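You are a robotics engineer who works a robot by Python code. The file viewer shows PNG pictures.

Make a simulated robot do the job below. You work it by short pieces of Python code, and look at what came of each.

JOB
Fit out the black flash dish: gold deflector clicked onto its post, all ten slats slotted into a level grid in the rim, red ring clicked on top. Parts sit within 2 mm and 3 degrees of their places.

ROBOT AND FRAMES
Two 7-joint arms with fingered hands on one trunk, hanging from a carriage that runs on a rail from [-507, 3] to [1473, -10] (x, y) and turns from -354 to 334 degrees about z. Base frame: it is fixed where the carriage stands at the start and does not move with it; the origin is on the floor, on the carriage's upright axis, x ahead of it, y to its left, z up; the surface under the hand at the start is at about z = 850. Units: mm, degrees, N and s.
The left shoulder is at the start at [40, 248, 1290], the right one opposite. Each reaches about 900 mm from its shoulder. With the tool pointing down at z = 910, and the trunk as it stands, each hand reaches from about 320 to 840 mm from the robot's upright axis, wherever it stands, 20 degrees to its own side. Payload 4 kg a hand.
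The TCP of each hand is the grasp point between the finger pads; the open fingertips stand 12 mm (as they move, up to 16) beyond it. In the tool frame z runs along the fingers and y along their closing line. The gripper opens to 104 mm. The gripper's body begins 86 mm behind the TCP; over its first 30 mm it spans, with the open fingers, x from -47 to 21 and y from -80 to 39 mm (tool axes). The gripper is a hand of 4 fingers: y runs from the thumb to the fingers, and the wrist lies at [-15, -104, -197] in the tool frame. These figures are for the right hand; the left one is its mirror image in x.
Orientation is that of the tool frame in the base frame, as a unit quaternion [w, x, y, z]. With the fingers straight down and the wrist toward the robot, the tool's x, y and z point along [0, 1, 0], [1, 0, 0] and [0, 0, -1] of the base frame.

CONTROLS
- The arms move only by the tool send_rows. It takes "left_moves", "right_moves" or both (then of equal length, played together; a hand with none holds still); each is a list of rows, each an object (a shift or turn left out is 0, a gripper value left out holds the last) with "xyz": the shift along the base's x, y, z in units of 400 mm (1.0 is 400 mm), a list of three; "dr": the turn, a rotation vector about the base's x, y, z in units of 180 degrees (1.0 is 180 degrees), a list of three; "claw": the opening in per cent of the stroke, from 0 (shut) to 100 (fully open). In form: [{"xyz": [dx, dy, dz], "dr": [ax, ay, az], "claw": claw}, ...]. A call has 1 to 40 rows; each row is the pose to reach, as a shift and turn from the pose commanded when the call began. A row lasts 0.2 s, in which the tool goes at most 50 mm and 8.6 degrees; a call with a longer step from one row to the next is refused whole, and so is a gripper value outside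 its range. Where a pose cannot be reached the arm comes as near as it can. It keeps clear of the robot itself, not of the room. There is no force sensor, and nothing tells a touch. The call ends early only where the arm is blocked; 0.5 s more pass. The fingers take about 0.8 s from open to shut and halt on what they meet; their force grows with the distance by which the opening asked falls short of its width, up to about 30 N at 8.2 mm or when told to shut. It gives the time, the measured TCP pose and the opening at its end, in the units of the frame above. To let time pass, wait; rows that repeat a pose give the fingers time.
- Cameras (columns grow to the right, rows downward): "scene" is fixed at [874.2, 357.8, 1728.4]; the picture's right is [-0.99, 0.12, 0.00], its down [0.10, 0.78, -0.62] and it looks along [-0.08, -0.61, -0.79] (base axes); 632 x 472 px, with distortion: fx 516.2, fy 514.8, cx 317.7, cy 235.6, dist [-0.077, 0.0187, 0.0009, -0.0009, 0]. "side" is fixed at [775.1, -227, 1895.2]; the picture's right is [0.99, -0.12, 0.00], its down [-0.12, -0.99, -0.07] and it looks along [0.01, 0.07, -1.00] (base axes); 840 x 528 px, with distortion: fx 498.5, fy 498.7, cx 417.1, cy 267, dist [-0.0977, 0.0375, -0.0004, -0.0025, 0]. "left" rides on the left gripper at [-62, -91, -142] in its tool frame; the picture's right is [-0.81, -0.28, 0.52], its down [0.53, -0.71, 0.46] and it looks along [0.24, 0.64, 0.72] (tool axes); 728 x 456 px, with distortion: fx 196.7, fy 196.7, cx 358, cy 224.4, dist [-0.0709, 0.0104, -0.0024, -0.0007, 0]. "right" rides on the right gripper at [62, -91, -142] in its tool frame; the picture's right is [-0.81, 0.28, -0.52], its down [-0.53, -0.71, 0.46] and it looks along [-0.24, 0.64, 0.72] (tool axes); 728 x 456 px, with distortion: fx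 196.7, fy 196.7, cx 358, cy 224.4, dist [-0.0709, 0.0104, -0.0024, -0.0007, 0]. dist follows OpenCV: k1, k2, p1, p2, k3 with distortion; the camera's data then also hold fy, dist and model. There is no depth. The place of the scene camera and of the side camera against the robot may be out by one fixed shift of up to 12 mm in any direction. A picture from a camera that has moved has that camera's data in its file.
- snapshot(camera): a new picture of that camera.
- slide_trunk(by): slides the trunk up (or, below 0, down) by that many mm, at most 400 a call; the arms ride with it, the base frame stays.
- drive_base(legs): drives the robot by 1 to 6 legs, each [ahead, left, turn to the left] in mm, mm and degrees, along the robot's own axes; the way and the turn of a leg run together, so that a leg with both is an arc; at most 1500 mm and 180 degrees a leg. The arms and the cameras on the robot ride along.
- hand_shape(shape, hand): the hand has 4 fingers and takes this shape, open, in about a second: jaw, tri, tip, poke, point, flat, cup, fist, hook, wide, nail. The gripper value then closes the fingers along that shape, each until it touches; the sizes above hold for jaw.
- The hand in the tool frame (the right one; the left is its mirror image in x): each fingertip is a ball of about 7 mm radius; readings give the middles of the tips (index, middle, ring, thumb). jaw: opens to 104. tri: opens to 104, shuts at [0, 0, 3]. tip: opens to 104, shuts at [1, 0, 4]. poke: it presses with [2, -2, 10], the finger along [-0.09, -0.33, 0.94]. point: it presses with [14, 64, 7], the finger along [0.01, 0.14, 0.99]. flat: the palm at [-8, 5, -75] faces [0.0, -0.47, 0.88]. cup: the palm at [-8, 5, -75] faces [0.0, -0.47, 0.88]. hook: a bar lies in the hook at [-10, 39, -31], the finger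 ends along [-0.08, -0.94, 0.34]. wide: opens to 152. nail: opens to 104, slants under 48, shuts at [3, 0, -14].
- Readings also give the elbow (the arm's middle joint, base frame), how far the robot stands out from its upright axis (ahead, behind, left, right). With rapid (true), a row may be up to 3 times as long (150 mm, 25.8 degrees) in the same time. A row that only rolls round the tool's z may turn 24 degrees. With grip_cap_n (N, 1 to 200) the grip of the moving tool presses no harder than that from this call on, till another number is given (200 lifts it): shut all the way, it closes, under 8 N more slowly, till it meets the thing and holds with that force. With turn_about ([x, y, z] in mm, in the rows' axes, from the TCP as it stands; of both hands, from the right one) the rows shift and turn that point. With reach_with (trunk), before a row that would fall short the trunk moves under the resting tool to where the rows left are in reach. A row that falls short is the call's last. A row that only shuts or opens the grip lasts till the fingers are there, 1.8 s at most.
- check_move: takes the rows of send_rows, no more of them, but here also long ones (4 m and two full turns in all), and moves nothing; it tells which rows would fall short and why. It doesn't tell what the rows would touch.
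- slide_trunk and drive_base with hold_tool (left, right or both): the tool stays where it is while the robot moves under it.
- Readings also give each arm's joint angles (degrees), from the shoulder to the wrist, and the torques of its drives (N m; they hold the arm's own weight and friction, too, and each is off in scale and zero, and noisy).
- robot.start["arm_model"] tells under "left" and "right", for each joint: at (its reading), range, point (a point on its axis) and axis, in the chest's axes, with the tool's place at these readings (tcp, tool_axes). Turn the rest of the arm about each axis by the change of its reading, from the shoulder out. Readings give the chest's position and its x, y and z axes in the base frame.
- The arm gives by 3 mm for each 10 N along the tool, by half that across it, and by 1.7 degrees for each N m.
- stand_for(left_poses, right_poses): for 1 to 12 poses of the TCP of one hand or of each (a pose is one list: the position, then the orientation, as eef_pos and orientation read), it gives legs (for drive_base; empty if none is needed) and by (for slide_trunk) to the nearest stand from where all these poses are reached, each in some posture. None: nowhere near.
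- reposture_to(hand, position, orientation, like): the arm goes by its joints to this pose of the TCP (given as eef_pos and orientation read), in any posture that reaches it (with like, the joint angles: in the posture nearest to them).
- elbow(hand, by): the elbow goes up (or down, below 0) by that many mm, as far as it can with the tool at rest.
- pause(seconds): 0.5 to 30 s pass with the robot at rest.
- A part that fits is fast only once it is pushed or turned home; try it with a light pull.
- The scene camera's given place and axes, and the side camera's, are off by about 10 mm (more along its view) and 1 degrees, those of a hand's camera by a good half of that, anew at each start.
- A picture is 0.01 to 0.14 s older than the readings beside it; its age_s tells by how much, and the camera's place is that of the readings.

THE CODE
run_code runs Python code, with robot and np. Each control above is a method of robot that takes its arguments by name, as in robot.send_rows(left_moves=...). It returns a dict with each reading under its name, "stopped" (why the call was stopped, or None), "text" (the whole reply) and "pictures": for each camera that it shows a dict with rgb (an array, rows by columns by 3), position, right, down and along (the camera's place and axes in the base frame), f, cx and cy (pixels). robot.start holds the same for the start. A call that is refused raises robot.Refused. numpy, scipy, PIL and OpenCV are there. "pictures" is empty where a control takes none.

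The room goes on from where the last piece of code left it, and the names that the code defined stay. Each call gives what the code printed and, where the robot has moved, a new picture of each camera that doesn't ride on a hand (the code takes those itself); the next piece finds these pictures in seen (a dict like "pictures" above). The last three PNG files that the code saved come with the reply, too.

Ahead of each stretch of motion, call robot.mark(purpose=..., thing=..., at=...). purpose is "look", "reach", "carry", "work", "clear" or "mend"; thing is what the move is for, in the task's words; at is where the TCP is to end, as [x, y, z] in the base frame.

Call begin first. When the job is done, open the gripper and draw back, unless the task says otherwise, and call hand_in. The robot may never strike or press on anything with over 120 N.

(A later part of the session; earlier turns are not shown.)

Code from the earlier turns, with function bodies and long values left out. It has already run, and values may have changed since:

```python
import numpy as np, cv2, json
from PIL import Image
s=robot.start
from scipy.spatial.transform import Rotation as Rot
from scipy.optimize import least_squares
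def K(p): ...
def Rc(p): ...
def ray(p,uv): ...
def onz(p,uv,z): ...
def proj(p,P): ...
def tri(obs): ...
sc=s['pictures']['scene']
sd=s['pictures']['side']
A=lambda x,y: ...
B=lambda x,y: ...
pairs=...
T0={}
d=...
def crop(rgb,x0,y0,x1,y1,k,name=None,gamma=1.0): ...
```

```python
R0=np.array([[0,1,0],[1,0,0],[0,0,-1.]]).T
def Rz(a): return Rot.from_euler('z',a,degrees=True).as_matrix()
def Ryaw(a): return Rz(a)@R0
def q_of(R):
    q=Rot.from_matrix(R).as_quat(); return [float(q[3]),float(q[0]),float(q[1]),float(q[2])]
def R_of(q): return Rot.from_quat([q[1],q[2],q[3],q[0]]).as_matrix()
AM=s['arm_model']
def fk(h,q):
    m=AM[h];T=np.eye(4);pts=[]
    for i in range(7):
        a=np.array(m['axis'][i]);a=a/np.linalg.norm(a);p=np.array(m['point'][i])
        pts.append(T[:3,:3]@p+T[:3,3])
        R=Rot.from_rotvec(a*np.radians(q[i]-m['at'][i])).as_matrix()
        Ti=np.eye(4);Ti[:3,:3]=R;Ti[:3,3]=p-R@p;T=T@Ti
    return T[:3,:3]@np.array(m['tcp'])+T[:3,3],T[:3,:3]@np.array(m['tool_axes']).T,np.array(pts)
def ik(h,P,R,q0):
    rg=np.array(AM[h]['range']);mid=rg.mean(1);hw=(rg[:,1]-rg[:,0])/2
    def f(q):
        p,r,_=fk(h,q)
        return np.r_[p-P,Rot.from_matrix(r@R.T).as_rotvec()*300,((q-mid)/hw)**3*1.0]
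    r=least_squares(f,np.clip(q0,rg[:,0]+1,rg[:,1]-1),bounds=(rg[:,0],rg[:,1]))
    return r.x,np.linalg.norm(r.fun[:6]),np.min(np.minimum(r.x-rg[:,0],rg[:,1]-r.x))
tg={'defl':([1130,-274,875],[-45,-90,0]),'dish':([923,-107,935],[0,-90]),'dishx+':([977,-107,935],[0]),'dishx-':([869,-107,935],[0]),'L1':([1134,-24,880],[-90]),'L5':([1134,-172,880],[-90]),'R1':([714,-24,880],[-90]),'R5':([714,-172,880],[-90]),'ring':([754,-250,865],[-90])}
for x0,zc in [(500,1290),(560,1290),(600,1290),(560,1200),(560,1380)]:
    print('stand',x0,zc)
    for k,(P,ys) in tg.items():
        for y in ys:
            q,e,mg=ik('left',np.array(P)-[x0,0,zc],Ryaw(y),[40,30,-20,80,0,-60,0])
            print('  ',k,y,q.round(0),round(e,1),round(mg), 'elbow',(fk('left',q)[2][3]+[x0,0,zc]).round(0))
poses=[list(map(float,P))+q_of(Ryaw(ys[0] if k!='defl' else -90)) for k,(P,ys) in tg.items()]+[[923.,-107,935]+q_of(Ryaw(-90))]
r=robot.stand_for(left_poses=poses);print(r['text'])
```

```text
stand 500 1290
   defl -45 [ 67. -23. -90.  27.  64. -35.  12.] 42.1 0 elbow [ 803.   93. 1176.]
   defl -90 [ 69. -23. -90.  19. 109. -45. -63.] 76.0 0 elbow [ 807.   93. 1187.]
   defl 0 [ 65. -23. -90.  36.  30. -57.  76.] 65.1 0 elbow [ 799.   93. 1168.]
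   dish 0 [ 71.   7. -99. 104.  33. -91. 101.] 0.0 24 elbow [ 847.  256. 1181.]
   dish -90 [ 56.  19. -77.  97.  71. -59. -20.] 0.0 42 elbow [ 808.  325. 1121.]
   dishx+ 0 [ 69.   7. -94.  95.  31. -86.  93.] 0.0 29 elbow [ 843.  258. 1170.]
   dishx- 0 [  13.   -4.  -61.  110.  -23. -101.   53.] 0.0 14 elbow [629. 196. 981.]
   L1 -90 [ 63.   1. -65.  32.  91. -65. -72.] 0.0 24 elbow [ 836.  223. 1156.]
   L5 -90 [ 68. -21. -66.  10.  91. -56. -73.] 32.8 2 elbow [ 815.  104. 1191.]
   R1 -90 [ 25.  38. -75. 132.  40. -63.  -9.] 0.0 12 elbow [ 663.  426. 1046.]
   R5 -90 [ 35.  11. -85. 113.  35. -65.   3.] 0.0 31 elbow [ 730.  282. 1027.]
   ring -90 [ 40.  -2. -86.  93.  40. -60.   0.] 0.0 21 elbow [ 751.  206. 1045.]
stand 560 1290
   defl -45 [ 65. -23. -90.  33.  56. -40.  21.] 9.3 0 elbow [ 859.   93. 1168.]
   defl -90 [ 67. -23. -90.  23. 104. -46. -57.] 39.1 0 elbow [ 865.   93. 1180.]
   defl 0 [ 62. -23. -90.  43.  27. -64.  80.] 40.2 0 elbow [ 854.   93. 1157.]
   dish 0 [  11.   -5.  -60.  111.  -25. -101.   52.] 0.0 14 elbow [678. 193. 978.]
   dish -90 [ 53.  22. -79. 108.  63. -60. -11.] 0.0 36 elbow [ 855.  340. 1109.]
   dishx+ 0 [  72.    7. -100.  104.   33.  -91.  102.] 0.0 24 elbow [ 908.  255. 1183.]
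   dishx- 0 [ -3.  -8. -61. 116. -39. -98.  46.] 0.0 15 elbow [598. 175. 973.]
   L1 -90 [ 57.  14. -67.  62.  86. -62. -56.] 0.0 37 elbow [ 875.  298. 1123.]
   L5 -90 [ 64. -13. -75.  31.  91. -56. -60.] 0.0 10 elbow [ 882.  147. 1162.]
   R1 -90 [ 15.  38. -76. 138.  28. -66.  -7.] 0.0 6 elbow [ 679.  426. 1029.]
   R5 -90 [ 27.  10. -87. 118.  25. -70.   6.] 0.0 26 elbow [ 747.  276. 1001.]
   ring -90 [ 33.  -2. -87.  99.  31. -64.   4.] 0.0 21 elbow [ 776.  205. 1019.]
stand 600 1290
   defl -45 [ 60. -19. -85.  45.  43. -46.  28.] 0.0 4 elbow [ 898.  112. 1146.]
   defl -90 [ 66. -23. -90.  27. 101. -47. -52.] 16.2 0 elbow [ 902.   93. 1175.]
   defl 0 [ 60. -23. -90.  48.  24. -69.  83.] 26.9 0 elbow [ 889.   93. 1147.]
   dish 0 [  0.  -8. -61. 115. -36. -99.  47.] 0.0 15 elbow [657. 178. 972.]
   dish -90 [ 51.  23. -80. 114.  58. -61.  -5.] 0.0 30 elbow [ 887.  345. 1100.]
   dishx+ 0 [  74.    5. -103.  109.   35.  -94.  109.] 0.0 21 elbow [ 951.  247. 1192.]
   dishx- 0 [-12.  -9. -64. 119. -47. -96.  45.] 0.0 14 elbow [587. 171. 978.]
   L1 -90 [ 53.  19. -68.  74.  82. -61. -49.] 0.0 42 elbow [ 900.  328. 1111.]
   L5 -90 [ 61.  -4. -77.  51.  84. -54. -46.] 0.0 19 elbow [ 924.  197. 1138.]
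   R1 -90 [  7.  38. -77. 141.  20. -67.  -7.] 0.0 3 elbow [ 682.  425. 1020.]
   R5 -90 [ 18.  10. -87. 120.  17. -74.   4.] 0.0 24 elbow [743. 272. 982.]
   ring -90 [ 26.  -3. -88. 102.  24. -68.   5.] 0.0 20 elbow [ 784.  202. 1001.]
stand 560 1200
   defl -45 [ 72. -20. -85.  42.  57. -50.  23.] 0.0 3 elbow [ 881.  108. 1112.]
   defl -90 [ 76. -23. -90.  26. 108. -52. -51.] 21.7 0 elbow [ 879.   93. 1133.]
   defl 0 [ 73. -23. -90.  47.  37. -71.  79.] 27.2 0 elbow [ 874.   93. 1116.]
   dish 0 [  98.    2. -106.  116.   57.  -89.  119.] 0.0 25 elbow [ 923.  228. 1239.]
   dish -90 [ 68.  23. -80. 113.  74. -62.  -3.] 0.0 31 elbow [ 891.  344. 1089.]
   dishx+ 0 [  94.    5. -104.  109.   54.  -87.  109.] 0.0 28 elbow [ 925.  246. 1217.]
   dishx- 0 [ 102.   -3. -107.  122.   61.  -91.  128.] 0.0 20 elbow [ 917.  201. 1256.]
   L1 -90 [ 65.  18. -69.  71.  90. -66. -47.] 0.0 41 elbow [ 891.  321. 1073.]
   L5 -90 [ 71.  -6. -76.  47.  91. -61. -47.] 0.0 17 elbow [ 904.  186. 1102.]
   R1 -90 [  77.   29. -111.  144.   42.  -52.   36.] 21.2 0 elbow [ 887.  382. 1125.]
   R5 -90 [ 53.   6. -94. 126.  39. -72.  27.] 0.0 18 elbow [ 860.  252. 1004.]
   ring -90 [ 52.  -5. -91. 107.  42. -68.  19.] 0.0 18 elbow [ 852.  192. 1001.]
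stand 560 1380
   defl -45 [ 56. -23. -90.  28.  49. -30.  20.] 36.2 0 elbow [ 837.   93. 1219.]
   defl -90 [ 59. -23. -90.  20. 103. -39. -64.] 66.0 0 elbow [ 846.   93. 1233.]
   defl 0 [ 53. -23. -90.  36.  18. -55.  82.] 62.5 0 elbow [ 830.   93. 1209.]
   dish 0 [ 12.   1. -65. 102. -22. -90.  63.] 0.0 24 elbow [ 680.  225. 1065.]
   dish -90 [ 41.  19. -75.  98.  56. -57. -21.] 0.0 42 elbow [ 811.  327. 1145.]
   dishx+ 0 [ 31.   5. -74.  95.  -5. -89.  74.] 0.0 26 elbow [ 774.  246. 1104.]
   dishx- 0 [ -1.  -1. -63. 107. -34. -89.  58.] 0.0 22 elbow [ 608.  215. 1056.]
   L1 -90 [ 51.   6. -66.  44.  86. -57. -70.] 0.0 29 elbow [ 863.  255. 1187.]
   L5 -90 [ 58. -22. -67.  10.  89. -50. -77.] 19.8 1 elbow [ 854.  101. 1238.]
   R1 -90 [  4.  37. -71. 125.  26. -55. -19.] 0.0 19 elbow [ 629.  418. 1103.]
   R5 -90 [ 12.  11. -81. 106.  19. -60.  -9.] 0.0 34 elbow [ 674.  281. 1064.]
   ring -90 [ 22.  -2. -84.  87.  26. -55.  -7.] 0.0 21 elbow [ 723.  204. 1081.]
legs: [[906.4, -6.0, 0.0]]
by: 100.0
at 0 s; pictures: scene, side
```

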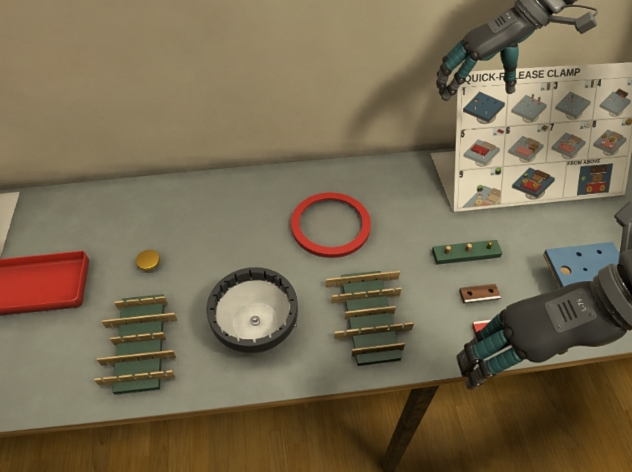

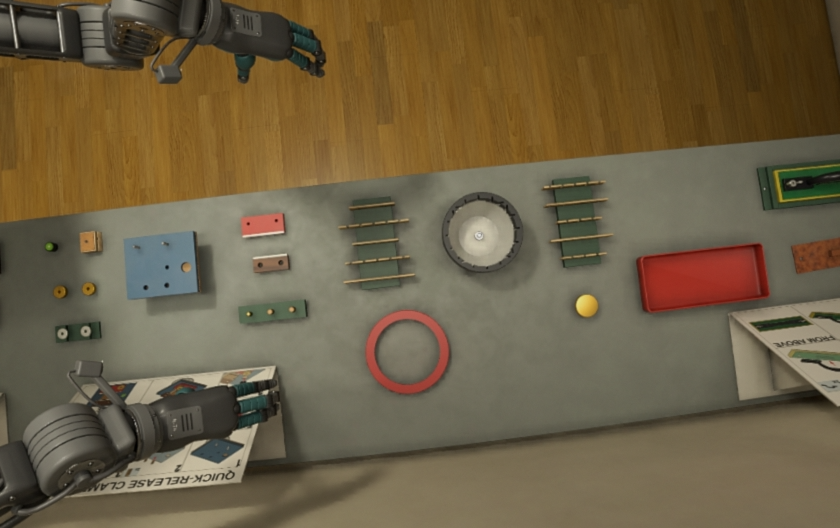

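```python
print('rear edge side',onz(sd,[(300,457),(500,433),(700,406)],850))
print('rear edge scene',onz(sc,[(50,188),(250,166),(420,153)],850))
print('sheet top',tri([(sc,(459,73)),(sd,(241,483))]))
tg={'defl':([1130,-274,875],[-45]),'dish':([923,-107,935],[0,-90]),'dishx+':([977,-107,935],[0]),'dishx-':([869,-107,935],[0]),'dishy-':([923,-161,935],[-90]),'L1':([1134,-24,880],[-90]),'L5':([1134,-172,875],[-90]),'R1':([714,-24,880],[-90]),'R1up':([714,-24,980],[-90]),'R5':([714,-172,880],[-90]),'ring':([754,-250,865],[-90])}
for x0,hd,zc in [(560,-10,1290),(520,-15,1290),(480,-20,1290),(540,-15,1340),(580,-8,1340),(600,0,1330)]:
    print('stand',x0,hd,zc)
    for k,(P,ys) in tg.items():
        for y in ys:
            q,e,mg=ik('left',Rz(-hd)@(np.array(P)-[x0,0,zc]),Ryaw(y-hd),[50,20,-70,80,20,-70,20])
            print('  ',k,y,q.round(0),round(e,1),round(mg), 'elbow',(Rz(hd)@fk('left',q)[2][3]+[x0,0,zc]).round(0))
```

```text
rear edge side [[ 496.12 -517.92  850.  ]
 [ 915.36 -516.51  850.  ]
 [1352.03 -519.36  850.  ]]
rear edge scene [[1404.92 -546.15  850.  ]
 [ 926.84 -558.05  850.  ]
 [ 505.59 -553.44  850.  ]]
sheet top (array([ 486.95, -467.67, 1141.64]), [6.5, 6.5])
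stand 560 -10 1290
   defl -45 [ 62.  -7. -81.  49.  43. -47.  30.] 0.0 16 elbow [ 908.  117. 1143.]
   dish 0 [   2.   -5.  -51.  117.  -34. -100.   48.] 0.0 15 elbow [666. 182. 970.]
   dish -90 [ 49.  33. -74. 116.  59. -60.  -4.] 0.0 28 elbow [ 890.  346. 1108.]
   dishx+ 0 [  15.   -0.  -50.  112.  -21. -101.   54.] 0.0 14 elbow [737. 197. 981.]
   dishx- 0 [ -8.  -7. -55. 121. -44. -99.  47.] 0.0 16 elbow [604. 178. 972.]
   dishy- -90 [ 53.  23. -77. 108.  57. -60.  -1.] 0.0 36 elbow [ 907.  294. 1108.]
   L1 -90 [ 50.  29. -61.  76.  82. -61. -49.] 0.0 52 elbow [ 899.  328. 1111.]
   L5 -90 [ 59.   7. -70.  54.  82. -55. -46.] 0.0 30 elbow [ 923.  198. 1129.]
   R1 -90 [  8.  44. -72. 142.  20. -64.   1.] 0.0 2 elbow [ 722.  431. 1040.]
   R1up -90 [ 105.   17. -129.  144.   31.  -38.   74.] 50.8 0 elbow [ 962.  252. 1355.]
   R5 -90 [ 25.  16. -84. 122.  20. -71.  12.] 0.0 22 elbow [ 787.  272. 1000.]
   ring -90 [ 34.   5. -85. 104.  27. -65.  13.] 0.0 28 elbow [ 822.  201. 1021.]
stand 520 -15 1290
   defl -45 [ 63.  -4. -79.  45.  46. -45.  26.] 0.0 19 elbow [ 889.  106. 1149.]
   dish 0 [   6.   -2.  -45.  117.  -29. -101.   49.] 0.0 14 elbow [669. 184. 971.]
   dish -90 [ 49.  38. -71. 114.  62. -58.  -7.] 0.0 30 elbow [ 874.  344. 1117.]
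   dishx+ 0 [  18.    4.  -45.  110.  -17. -101.   55.] 0.0 14 elbow [739. 200. 987.]
   dishx- 0 [  -4.   -5.  -49.  121.  -39. -100.   47.] 0.0 15 elbow [609. 179. 968.]
   dishy- -90 [ 52.  29. -73. 107.  60. -59.  -4.] 0.0 37 elbow [ 890.  293. 1114.]
   L1 -90 [ 50.  31. -57.  71.  84. -62. -53.] 0.0 53 elbow [ 885.  312. 1115.]
   L5 -90 [ 59.   9. -65.  48.  83. -56. -51.] 0.0 32 elbow [ 904.  179. 1134.]
   R1 -90 [ 11.  49. -69. 142.  24. -60.   3.] 0.0 2 elbow [ 734.  433. 1061.]
   R1up -90 [  99.   33. -127.  144.   39.  -39.   56.] 47.6 0 elbow [ 938.  307. 1317.]
   R5 -90 [ 29.  21. -81. 122.  24. -68.  14.] 0.0 22 elbow [ 796.  274. 1017.]
   ring -90 [ 37.  10. -82. 105.  31. -62.  14.] 0.0 33 elbow [ 824.  202. 1035.]
stand 480 -20 1290
   defl -45 [ 64.   0. -75.  40.  50. -44.  21.] 0.0 23 elbow [ 869.   91. 1154.]
   dish 0 [   9.    1.  -38.  116.  -25. -100.   50.] 0.0 15 elbow [666. 183. 972.]
   dish -90 [ 48.  43. -67. 111.  66. -57. -11.] 0.0 33 elbow [ 857.  341. 1127.]
   dishx+ 0 [ 71.  30. -95. 109.  34. -90. 104.] 0.0 25 elbow [ 912.  253. 1193.]
   dishx- 0 [  -0.   -3.  -41.  121.  -35. -100.   48.] 0.0 15 elbow [610. 179. 967.]
   dishy- -90 [ 51.  34. -70. 105.  64. -58.  -8.] 0.0 39 elbow [ 872.  290. 1121.]
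   L1 -90 [ 49.  34. -52.  65.  86. -63. -57.] 0.0 52 elbow [ 870.  293. 1119.]
   L5 -90 [ 60.  11. -59.  41.  84. -58. -57.] 0.0 34 elbow [ 885.  156. 1140.]
   R1 -90 [ 12.  54. -64. 141.  29. -56.   5.] 0.0 3 elbow [ 741.  433. 1086.]
   R1up -90 [  90.   50. -119.  144.   47.  -41.   38.] 43.2 0 elbow [ 898.  357. 1275.]
   R5 -90 [ 31.  27. -77. 123.  28. -65.  15.] 0.0 21 elbow [ 795.  276. 1033.]
   ring -90 [ 39.  16. -79. 105.  34. -60.  13.] 0.0 39 elbow [ 817.  204. 1045.]
stand 540 -15 1340
   defl -45 [ 58.  -5. -79.  42.  42. -41.  28.] 0.0 18 elbow [ 892.   99. 1176.]
   dish 0 [  2.   1. -48. 114. -30. -95.  55.] 0.0 20 elbow [ 669.  206. 1016.]
   dish -90 [ 40.  36. -69. 112.  55. -57.  -9.] 0.0 32 elbow [ 867.  343. 1132.]
   dishx+ 0 [ 12.   5. -47. 108. -20. -95.  58.] 0.0 20 elbow [ 731.  214. 1027.]
   dishx- 0 [ -7.  -1. -51. 118. -39. -94.  54.] 0.0 21 elbow [ 614.  205. 1016.]
   dishy- -90 [ 44.  27. -72. 105.  53. -57.  -6.] 0.0 39 elbow [ 882.  292. 1128.]
   L1 -90 [ 44.  30. -55.  70.  81. -59. -55.] 0.0 53 elbow [ 887.  309. 1140.]
   L5 -90 [ 54.   8. -65.  47.  81. -52. -53.] 0.0 31 elbow [ 910.  177. 1161.]
   R1 -90 [  3.  47. -69. 135.  18. -54.   1.] 0.0 9 elbow [ 722.  433. 1098.]
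   R1up -90 [  63.   43. -111.  144.   26.  -54.   39.] 29.7 0 elbow [ 910.  367. 1215.]
   R5 -90 [ 16.  19. -77. 117.  16. -64.   6.] 0.0 27 elbow [ 754.  282. 1038.]
   ring -90 [ 28.   8. -81. 100.  24. -59.   9.] 0.0 31 elbow [ 799.  206. 1055.]
stand 580 -8 1340
   defl -45 [ 57. -13. -82.  42.  39. -42.  29.] 0.0 10 elbow [ 899.  104. 1174.]
   dish 0 [ -0.  -2. -55. 113. -34. -94.  54.] 0.0 21 elbow [ 666.  204. 1016.]
   dish -90 [ 41.  29. -74. 112.  52. -59.  -8.] 0.0 32 elbow [ 871.  344. 1120.]
   dishx+ 0 [ 12.   2. -55. 108. -22. -95.  58.] 0.0 20 elbow [ 734.  214. 1025.]
   dishx- 0 [-10.  -3. -58. 117. -43. -93.  53.] 0.0 20 elbow [ 607.  203. 1020.]
   dishy- -90 [ 44.  20. -77. 105.  51. -59.  -5.] 0.0 39 elbow [ 889.  293. 1120.]
   L1 -90 [ 46.  25. -61.  72.  79. -58. -53.] 0.0 48 elbow [ 896.  319. 1137.]
   L5 -90 [ 55.   2. -72.  49.  81. -51. -50.] 0.0 25 elbow [ 921.  187. 1161.]
   R1 -90 [  1.  42. -72. 135.  16. -58.  -5.] 0.0 9 elbow [ 696.  432. 1080.]
   R1up -90 [  60.   35. -112.  144.   24.  -59.   38.] 26.8 0 elbow [ 913.  368. 1188.]
   R5 -90 [ 12.  14. -80. 116.  13. -66.   2.] 0.0 28 elbow [ 731.  282. 1026.]
   ring -90 [ 24.   3. -84.  98.  21. -61.   5.] 0.0 26 elbow [ 784.  207. 1043.]
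stand 600 0 1330
   defl -45 [ 59. -23. -90.  35.  47. -40.  26.] 0.4 0 elbow [ 885.   93. 1181.]
   dish 0 [  1.  -4. -61. 111. -33. -95.  52.] 0.0 19 elbow [ 658.  197. 1009.]
   dish -90 [ 45.  22. -79. 110.  54. -60. -10.] 0.0 34 elbow [ 863.  342. 1112.]
   dishx+ 0 [ 16.  -1. -63. 106. -19. -96.  59.] 0.0 19 elbow [ 741.  216. 1022.]
   dishx- 0 [-11.  -5. -64. 116. -44. -92.  50.] 0.0 18 elbow [ 593.  192. 1013.]
   dishy- -90 [ 47.  13. -81. 103.  53. -59.  -6.] 0.0 36 elbow [ 881.  291. 1114.]
   L1 -90 [ 50.  17. -68.  69.  81. -59. -53.] 0.0 40 elbow [ 892.  315. 1134.]
   L5 -90 [ 57.  -7. -76.  43.  85. -52. -53.] 0.0 16 elbow [ 911.  177. 1165.]
   R1 -90 [  3.  38. -75. 135.  19. -62. -12.] 0.0 9 elbow [ 660.  426. 1058.]
   R1up -90 [  63.   28. -112.  144.   29.  -59.   35.] 23.0 0 elbow [ 900.  377. 1182.]
   R5 -90 [ 11.  11. -84. 115.  14. -69.  -3.] 0.0 29 elbow [ 704.  278. 1012.]
   ring -90 [ 21.  -2. -86.  97.  21. -63.  -1.] 0.0 21 elbow [ 755.  205. 1028.]
at 0 s; pictures: none, as the robot has not moved
```

```python
PICS=[]
def store(cam,p,r,tag):
    d=dict(p);d['cam']=cam;d['tag']=tag;d['read']={k:v for k,v in r.items() if k not in('pictures','text','arm_model')}
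    PICS.append(d);return len(PICS)-1
for c in ['scene','side','left','right']: store(c,s['pictures'][c],s,'start')
def snap(cam,tag=''):
    r=robot.snapshot(camera=cam);i=store(cam,r['pictures'][cam],r,tag);return i
robot.mark(purpose='reach',thing='gold deflector',at=[1130,-274,875])
r=robot.drive_base(legs=[[420,0,0]]);print(r['text']);last=r
for c in ['scene','side','left','right']: print(c,snap(c,'B0'))
crop(PICS[6]['rgb'],0,0,728,456,2,'a.png');crop(PICS[7]['rgb'],0,0,728,456,2,'b.png');
```

```text
clock: 3.0
left_eef_pos: [1032.9, 136.3, 1169.6]
left_orientation: [0.001, 0.707, 0.708, 0.0]
left_grip_width: 103.8
left_shape: jaw
left_fingertips: [[-6.2, 57.7, 3.0], [11.2, 58.2, 3.9], [27.8, 60.2, 0.3], [0.1, -59.2, 1.7]]
left_joint angles: [49.4, 6.3, -19.6, 100.4, 10.6, -109.8, 21.7]
left_joint torques: [17.74, -1.15, 3.02, 5.06, -0.19, 0.78, 0.16]
left_elbow: [727.4, 273.2, 1099.6]
right_eef_pos: [919.2, -335.4, 1181.6]
right_orientation: [0.0, 0.708, 0.707, 0.0]
right_grip_width: 103.6
right_shape: jaw
right_fingertips: [[5.6, 57.8, 3.4], [-10.7, 58.3, 4.4], [-28.1, 59.8, 0.3], [0.9, -59.3, 1.8]]
right_joint angles: [-5.5, 135.8, 2.3, 123.3, 98.6, -33.1, 48.1]
right_joint torques: [11.09, 11.74, 6.38, -4.54, -0.31, 0.73, 0.06]
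right_elbow: [517.4, -476.6, 1518.6]
trunk travel left (down, up): [-492.0, 271.0]
robot x, y, heading: [424.8, -3.5, -0.2]
stands out: [685.0, 94.0, 337.0, 554.0]
chest position: [424.4, -2.4, 1289.8]
chest axes: [[1.0, 0.0001, 0.0], [-0.0001, 1.0, 0.0002], [0.0, -0.0002, 1.0]]
scene 4
side 5
left 6
right 7
at 3 s; pictures: scene, side, a.png, b.png
```

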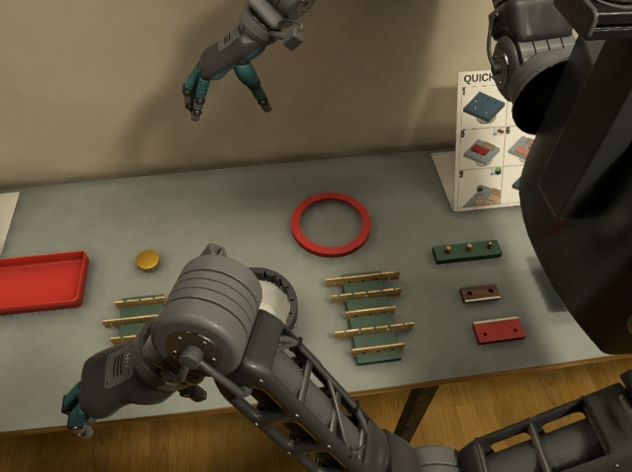

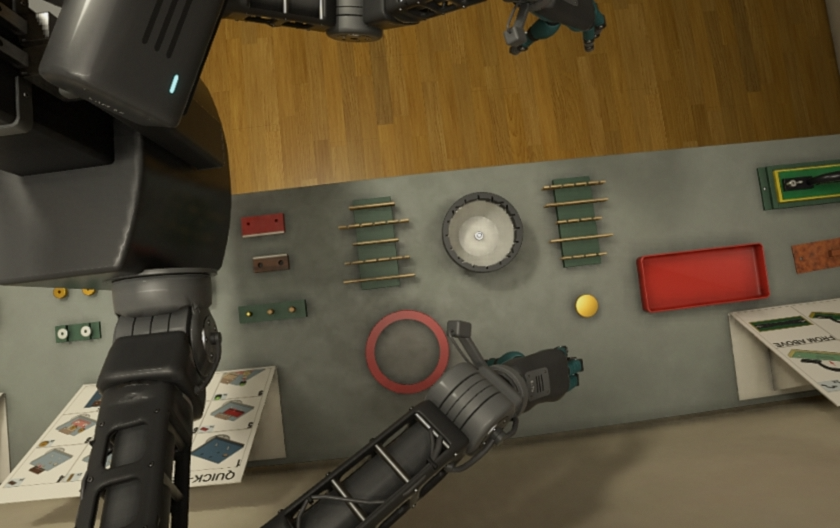

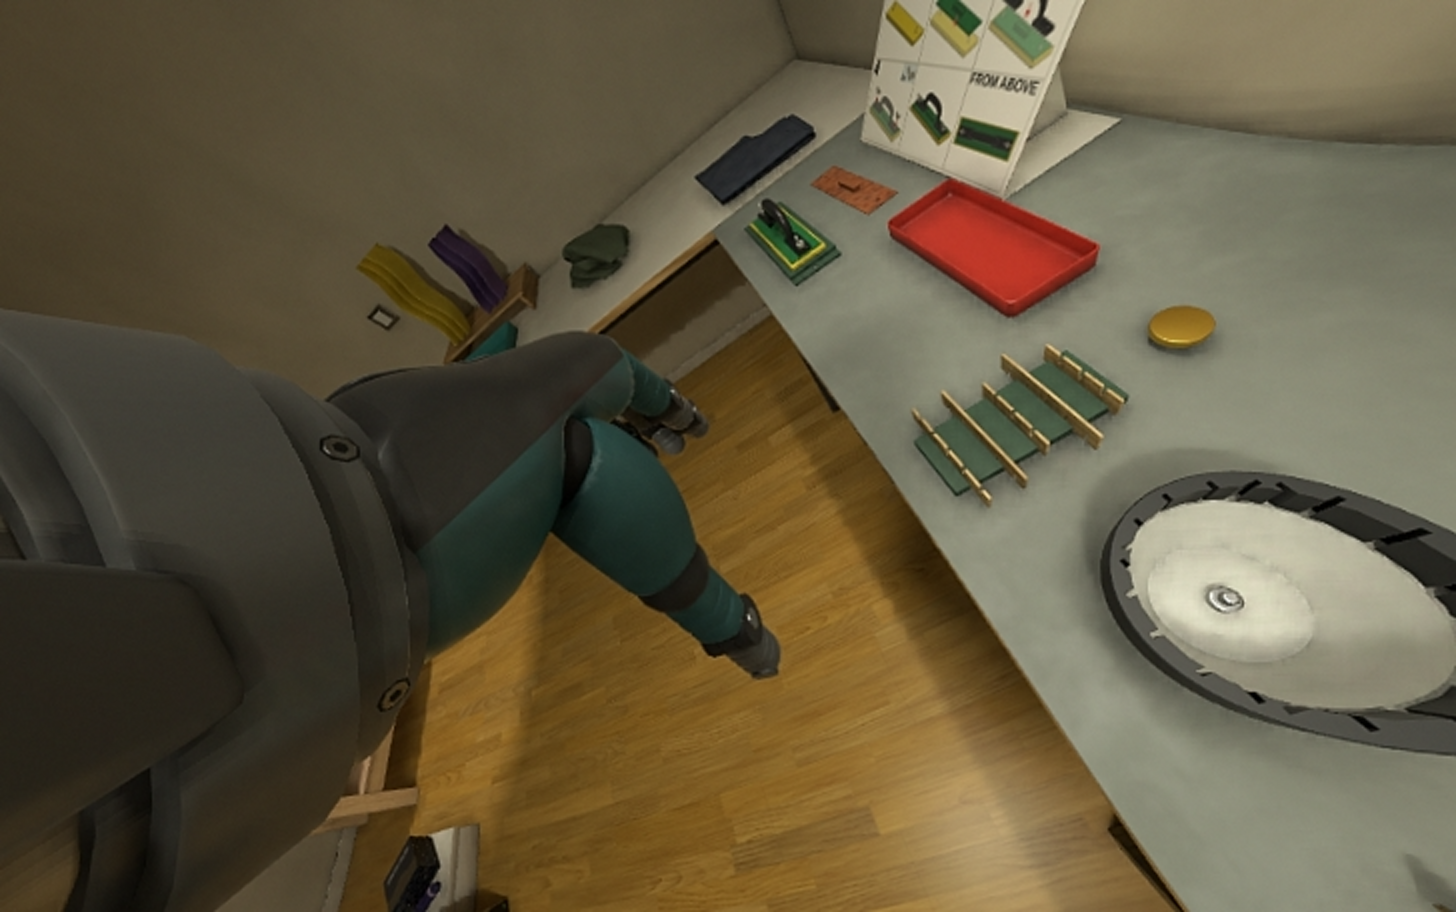

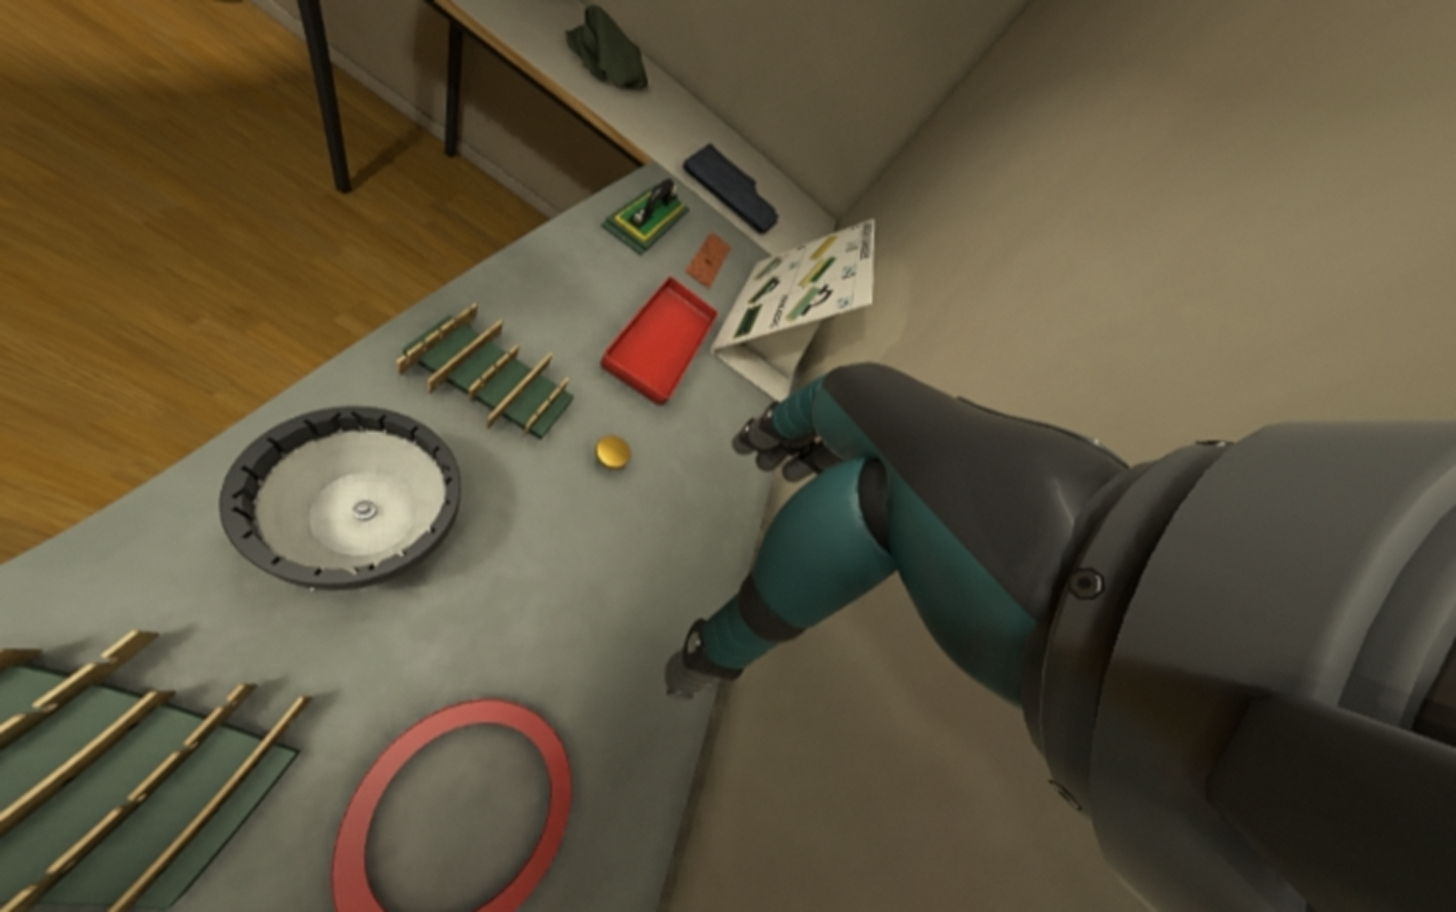

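```python
crop(PICS[6]['rgb'],445,140,728,390,5,'a.png',0.7)
crop(PICS[7]['rgb'],100,140,330,305,6,'b.png',0.7)
crop(PICS[3]['rgb'],190,95,370,260,7,'c.png',0.7);
```

```text
at 3 s; pictures: a.png, b.png, c.png
```

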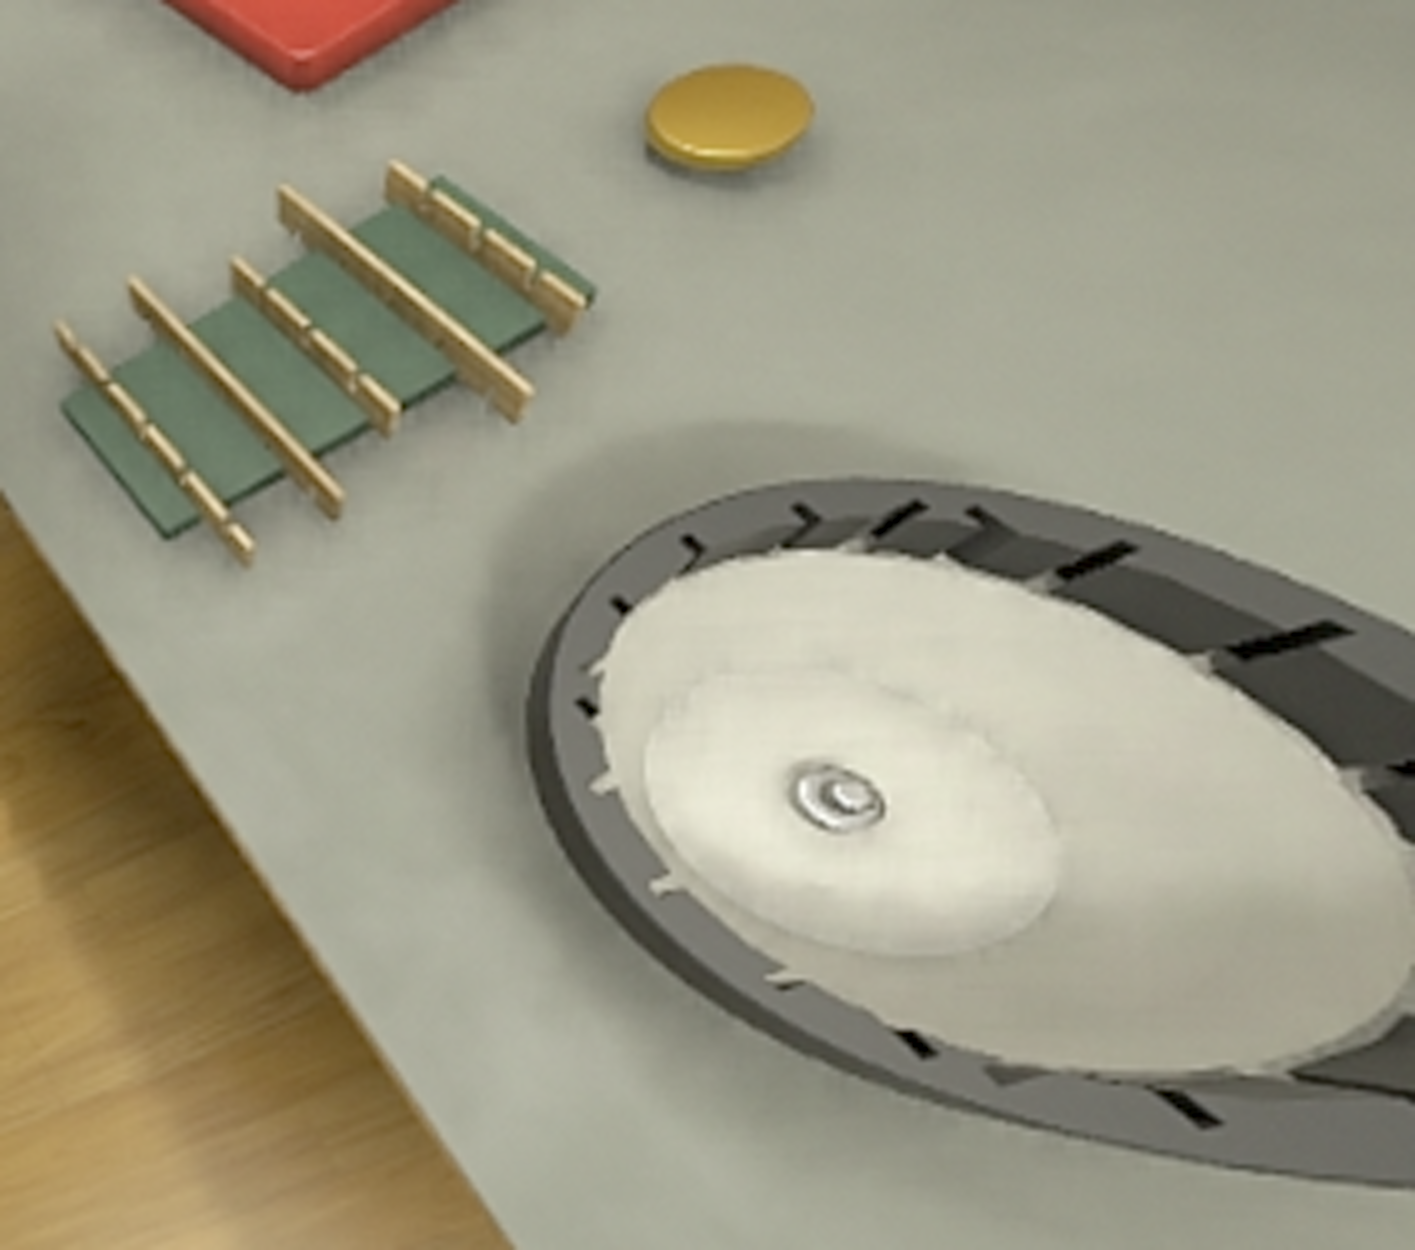

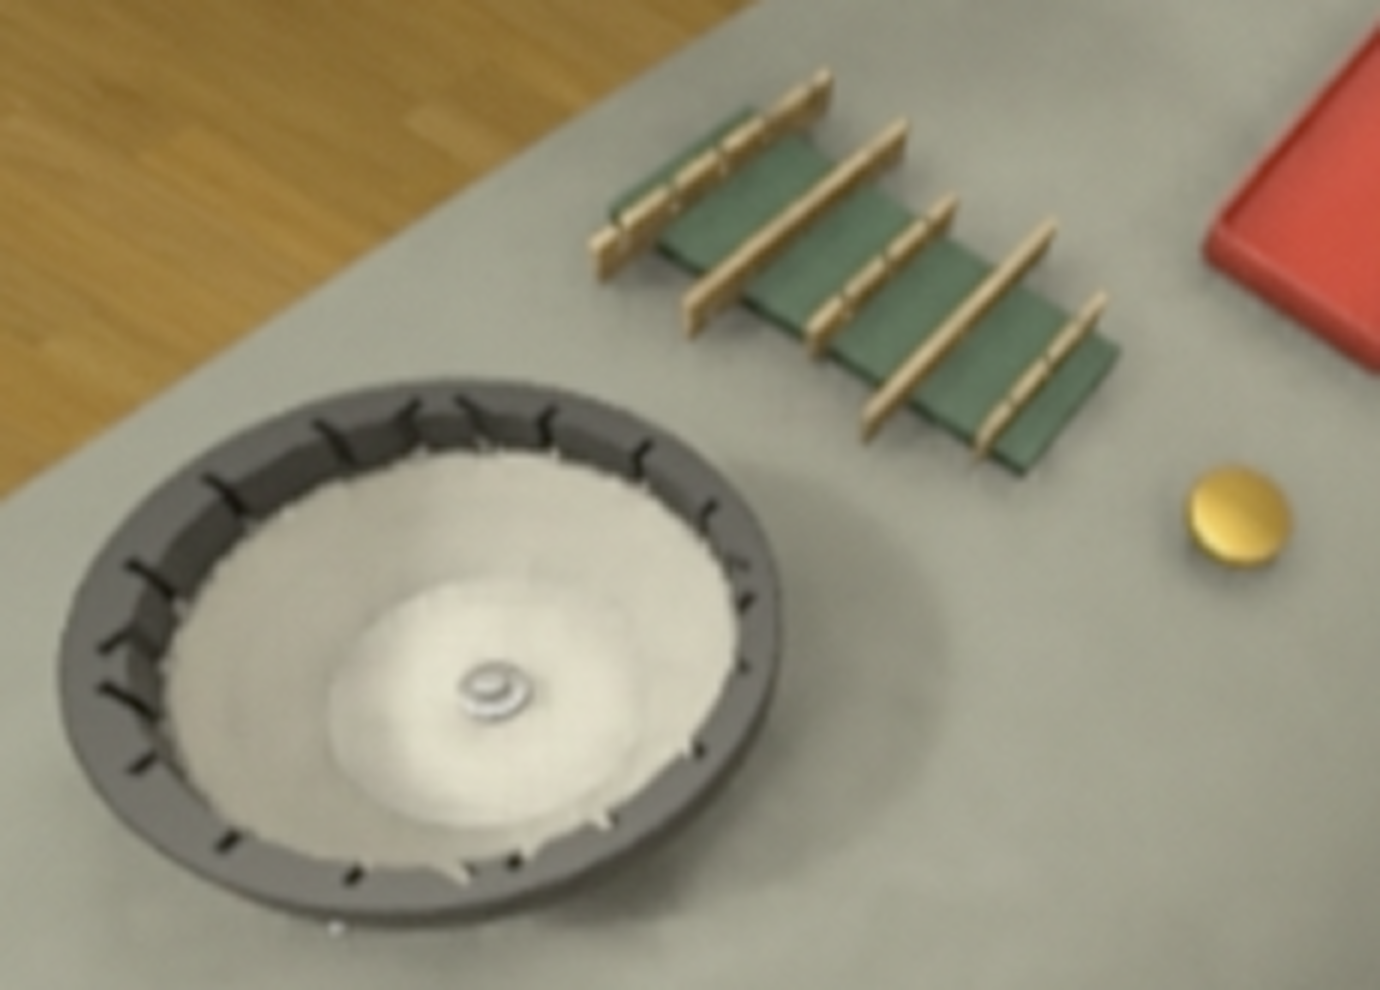

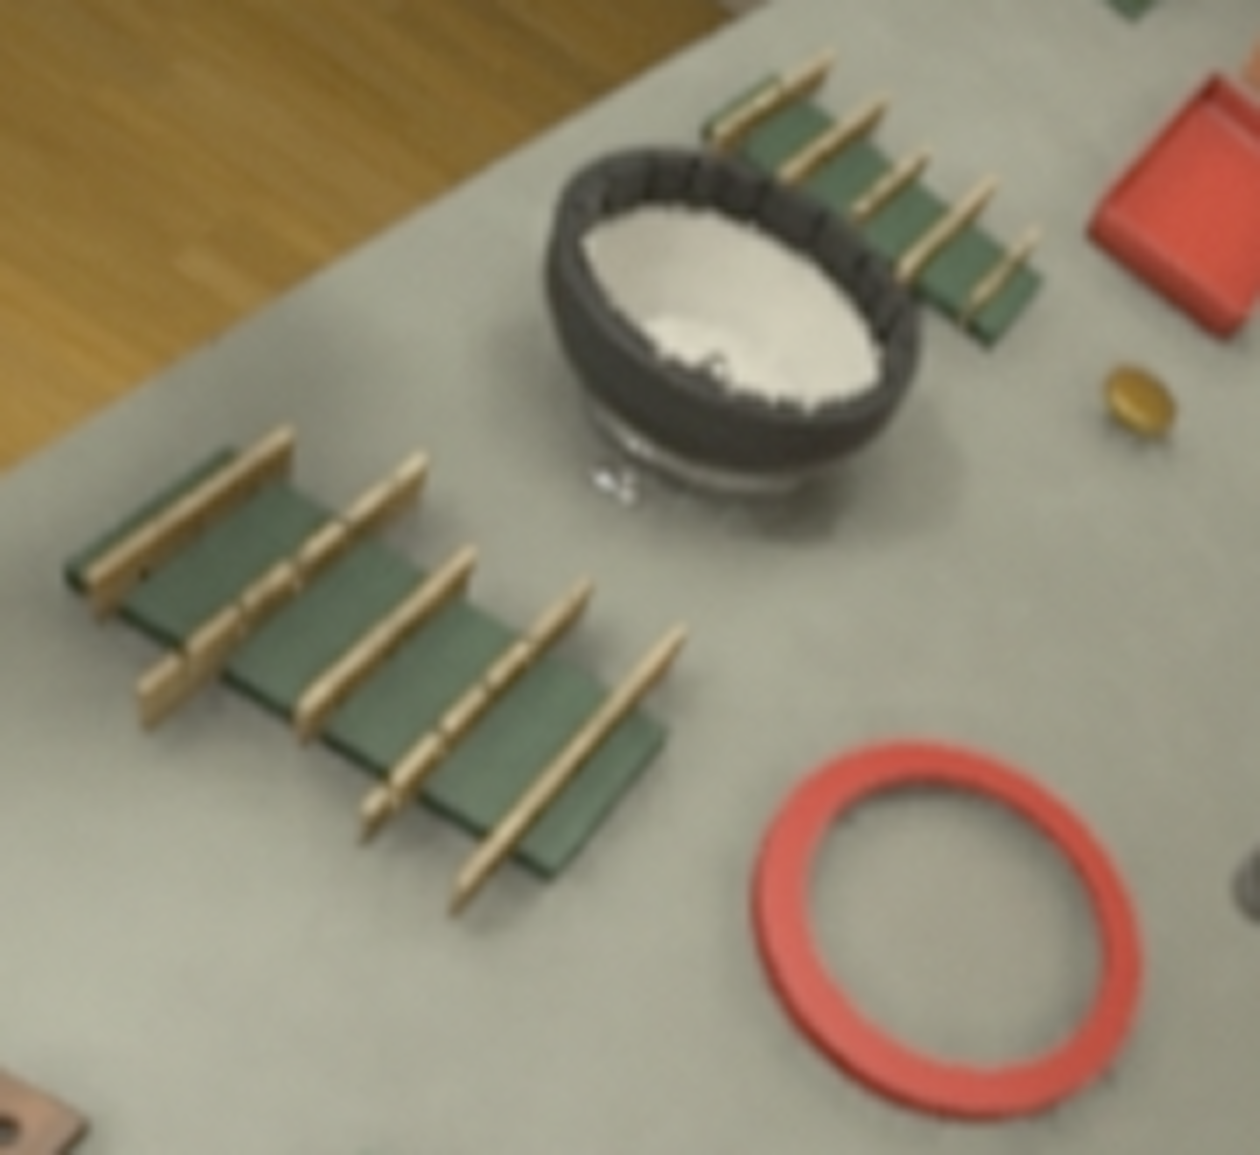

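```python
def tool(i,h):
    r=PICS[i]['read'];return np.array(r[h+'_eef_pos'],float),R_of(r[h+'_orientation'])
def tips(i,h):
    P,R=tool(i,h);return np.array(PICS[i]['read'][h+'_fingertips'])@R.T+P
def show(p,box,k,name,pts=None,lines=None,balls=None,gamma=0.7):
    x0,y0,x1,y1=[int(v) for v in box];H,W=p['rgb'].shape[:2];x0=max(x0,0);y0=max(y0,0);x1=min(x1,W);y1=min(y1,H)
    a=crop(p['rgb'],x0,y0,x1,y1,k,None,gamma).copy()
    f=lambda uv:(np.array(uv).reshape(-1,2)-[x0,y0]+.5)*k-.5
    if pts is not None:
        for u in f(proj(p,pts)): cv2.circle(a,tuple(int(round(v*16)) for v in u),40,(255,0,255),-1,cv2.LINE_AA,4)
    if lines is not None:
        for L in lines: cv2.polylines(a,[(f(proj(p,L))*16).round().astype(np.int32)],False,(0,255,255),1,cv2.LINE_AA,4)
    if balls is not None:
        for c in balls:
            d=c-np.array(p['position']);d/=np.linalg.norm(d);u=np.cross(d,[1,0,0.1]);u/=np.linalg.norm(u);v=np.cross(d,u)
            t=np.linspace(0,2*np.pi,40);L=c+7*(np.outer(np.cos(t),u)+np.outer(np.sin(t),v))
            cv2.polylines(a,[(f(proj(p,L))*16).round().astype(np.int32)],False,(0,255,0),1,cv2.LINE_AA,4)
    if name: Image.fromarray(a).save(name)
    return a
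a=show(PICS[6],(310,180,410,350),6,None,balls=tips(6,'left'));b=show(PICS[7],(320,185,420,355),6,None,balls=tips(7,'right'))
Image.fromarray(np.hstack([a,b])).save('a.png')
print([ (i,PICS[i]['cam']) for i in range(8)])
print(proj(PICS[6],tips(6,'left')),proj(PICS[7],tips(7,'right')))
a=show(PICS[4],(170,60,290,135),6,None,balls=tips(4,'right'));b=show(PICS[0],(420,35,540,110),6,None,balls=tips(0,'right'))
c=show(PICS[1],(220,25,340,100),6,None,balls=tips(1,'left'));d=show(PICS[5],(495,0,615,75),6,None,balls=tips(5,'left'))
Image.fromarray(np.vstack([np.hstack([a,b]),np.hstack([c,d])])).save('b.png')
```

```text
Traceback (most recent call last):
  File "code8", line 21, in <module>
    a=show(PICS[6],(310,180,410,350),6,None,balls=tips(6,'left'));b=show(PICS[7],(320,185,420,355),6,None,balls=tips(7,'right'))
                                                  ~~~~^^^^^^^^^^
  File "code8", line 5, in tips
    P,R=tool(i,h);return np.array(PICS[i]['read'][h+'_fingertips'])@R.T+P
        ~~~~^^^^^
  File "code8", line 3, in tool
    r=PICS[i]['read'];return np.array(r[h+'_eef_pos'],float),R_of(r[h+'_orientation'])
                                      ~^^^^^^^^^^^^^^
KeyError: 'left_eef_pos'
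at 3 s; pictures: none, as the robot has not moved
```

```python
print(PICS[6]['read'])
for i in range(4,8): PICS[i]['read']={k:v for k,v in last.items() if k not in('pictures','text')}
def snap(cam,tag=''):
    r=robot.snapshot(camera=cam);return store(cam,r['pictures'][cam],last,tag)
for i in (2,3,6,7):
    h=PICS[i]['cam'];P,R=tool(i,h);print(i,h,R.T@(PICS[i]['position']-P),(Rc(PICS[i])@R).round(4).tolist())
a=show(PICS[6],(310,180,410,350),6,None,balls=tips(6,'left'));b=show(PICS[7],(320,185,420,355),6,None,balls=tips(7,'right'))
Image.fromarray(np.hstack([a,b])).save('a.png')
a=show(PICS[4],(170,60,290,135),6,None,balls=tips(4,'right'));b=show(PICS[0],(420,35,540,110),6,None,balls=tips(0,'right'))
c=show(PICS[1],(220,25,340,100),6,None,balls=tips(1,'left'));d=show(PICS[5],(495,0,615,75),6,None,balls=tips(5,'left'))
Image.fromarray(np.vstack([np.hstack([a,b]),np.hstack([c,d])])).save('b.png')
```

```text
{'stopped': None, 'taken': ''}
2 left [ -63.17  -92.69 -141.54] [[-0.8093, -0.2776, 0.5176], [0.5347, -0.713, 0.4536], [0.2432, 0.6438, 0.7255]]
3 right [  62.37  -91.29 -142.4 ] [[-0.8105, 0.2746, -0.5174], [-0.5329, -0.7124, 0.4566], [-0.2432, 0.6458, 0.7237]]
6 left [ -62.57  -91.09 -140.84] [[-0.8092, -0.2771, 0.5181], [0.5345, -0.7133, 0.4533], [0.244, 0.6437, 0.7253]]
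7 right [  62.77  -90.39 -141.6 ] [[-0.8104, 0.2768, -0.5164], [-0.5339, -0.712, 0.4561], [-0.2414, 0.6453, 0.7248]]
at 3 s; pictures: a.png, b.png
```

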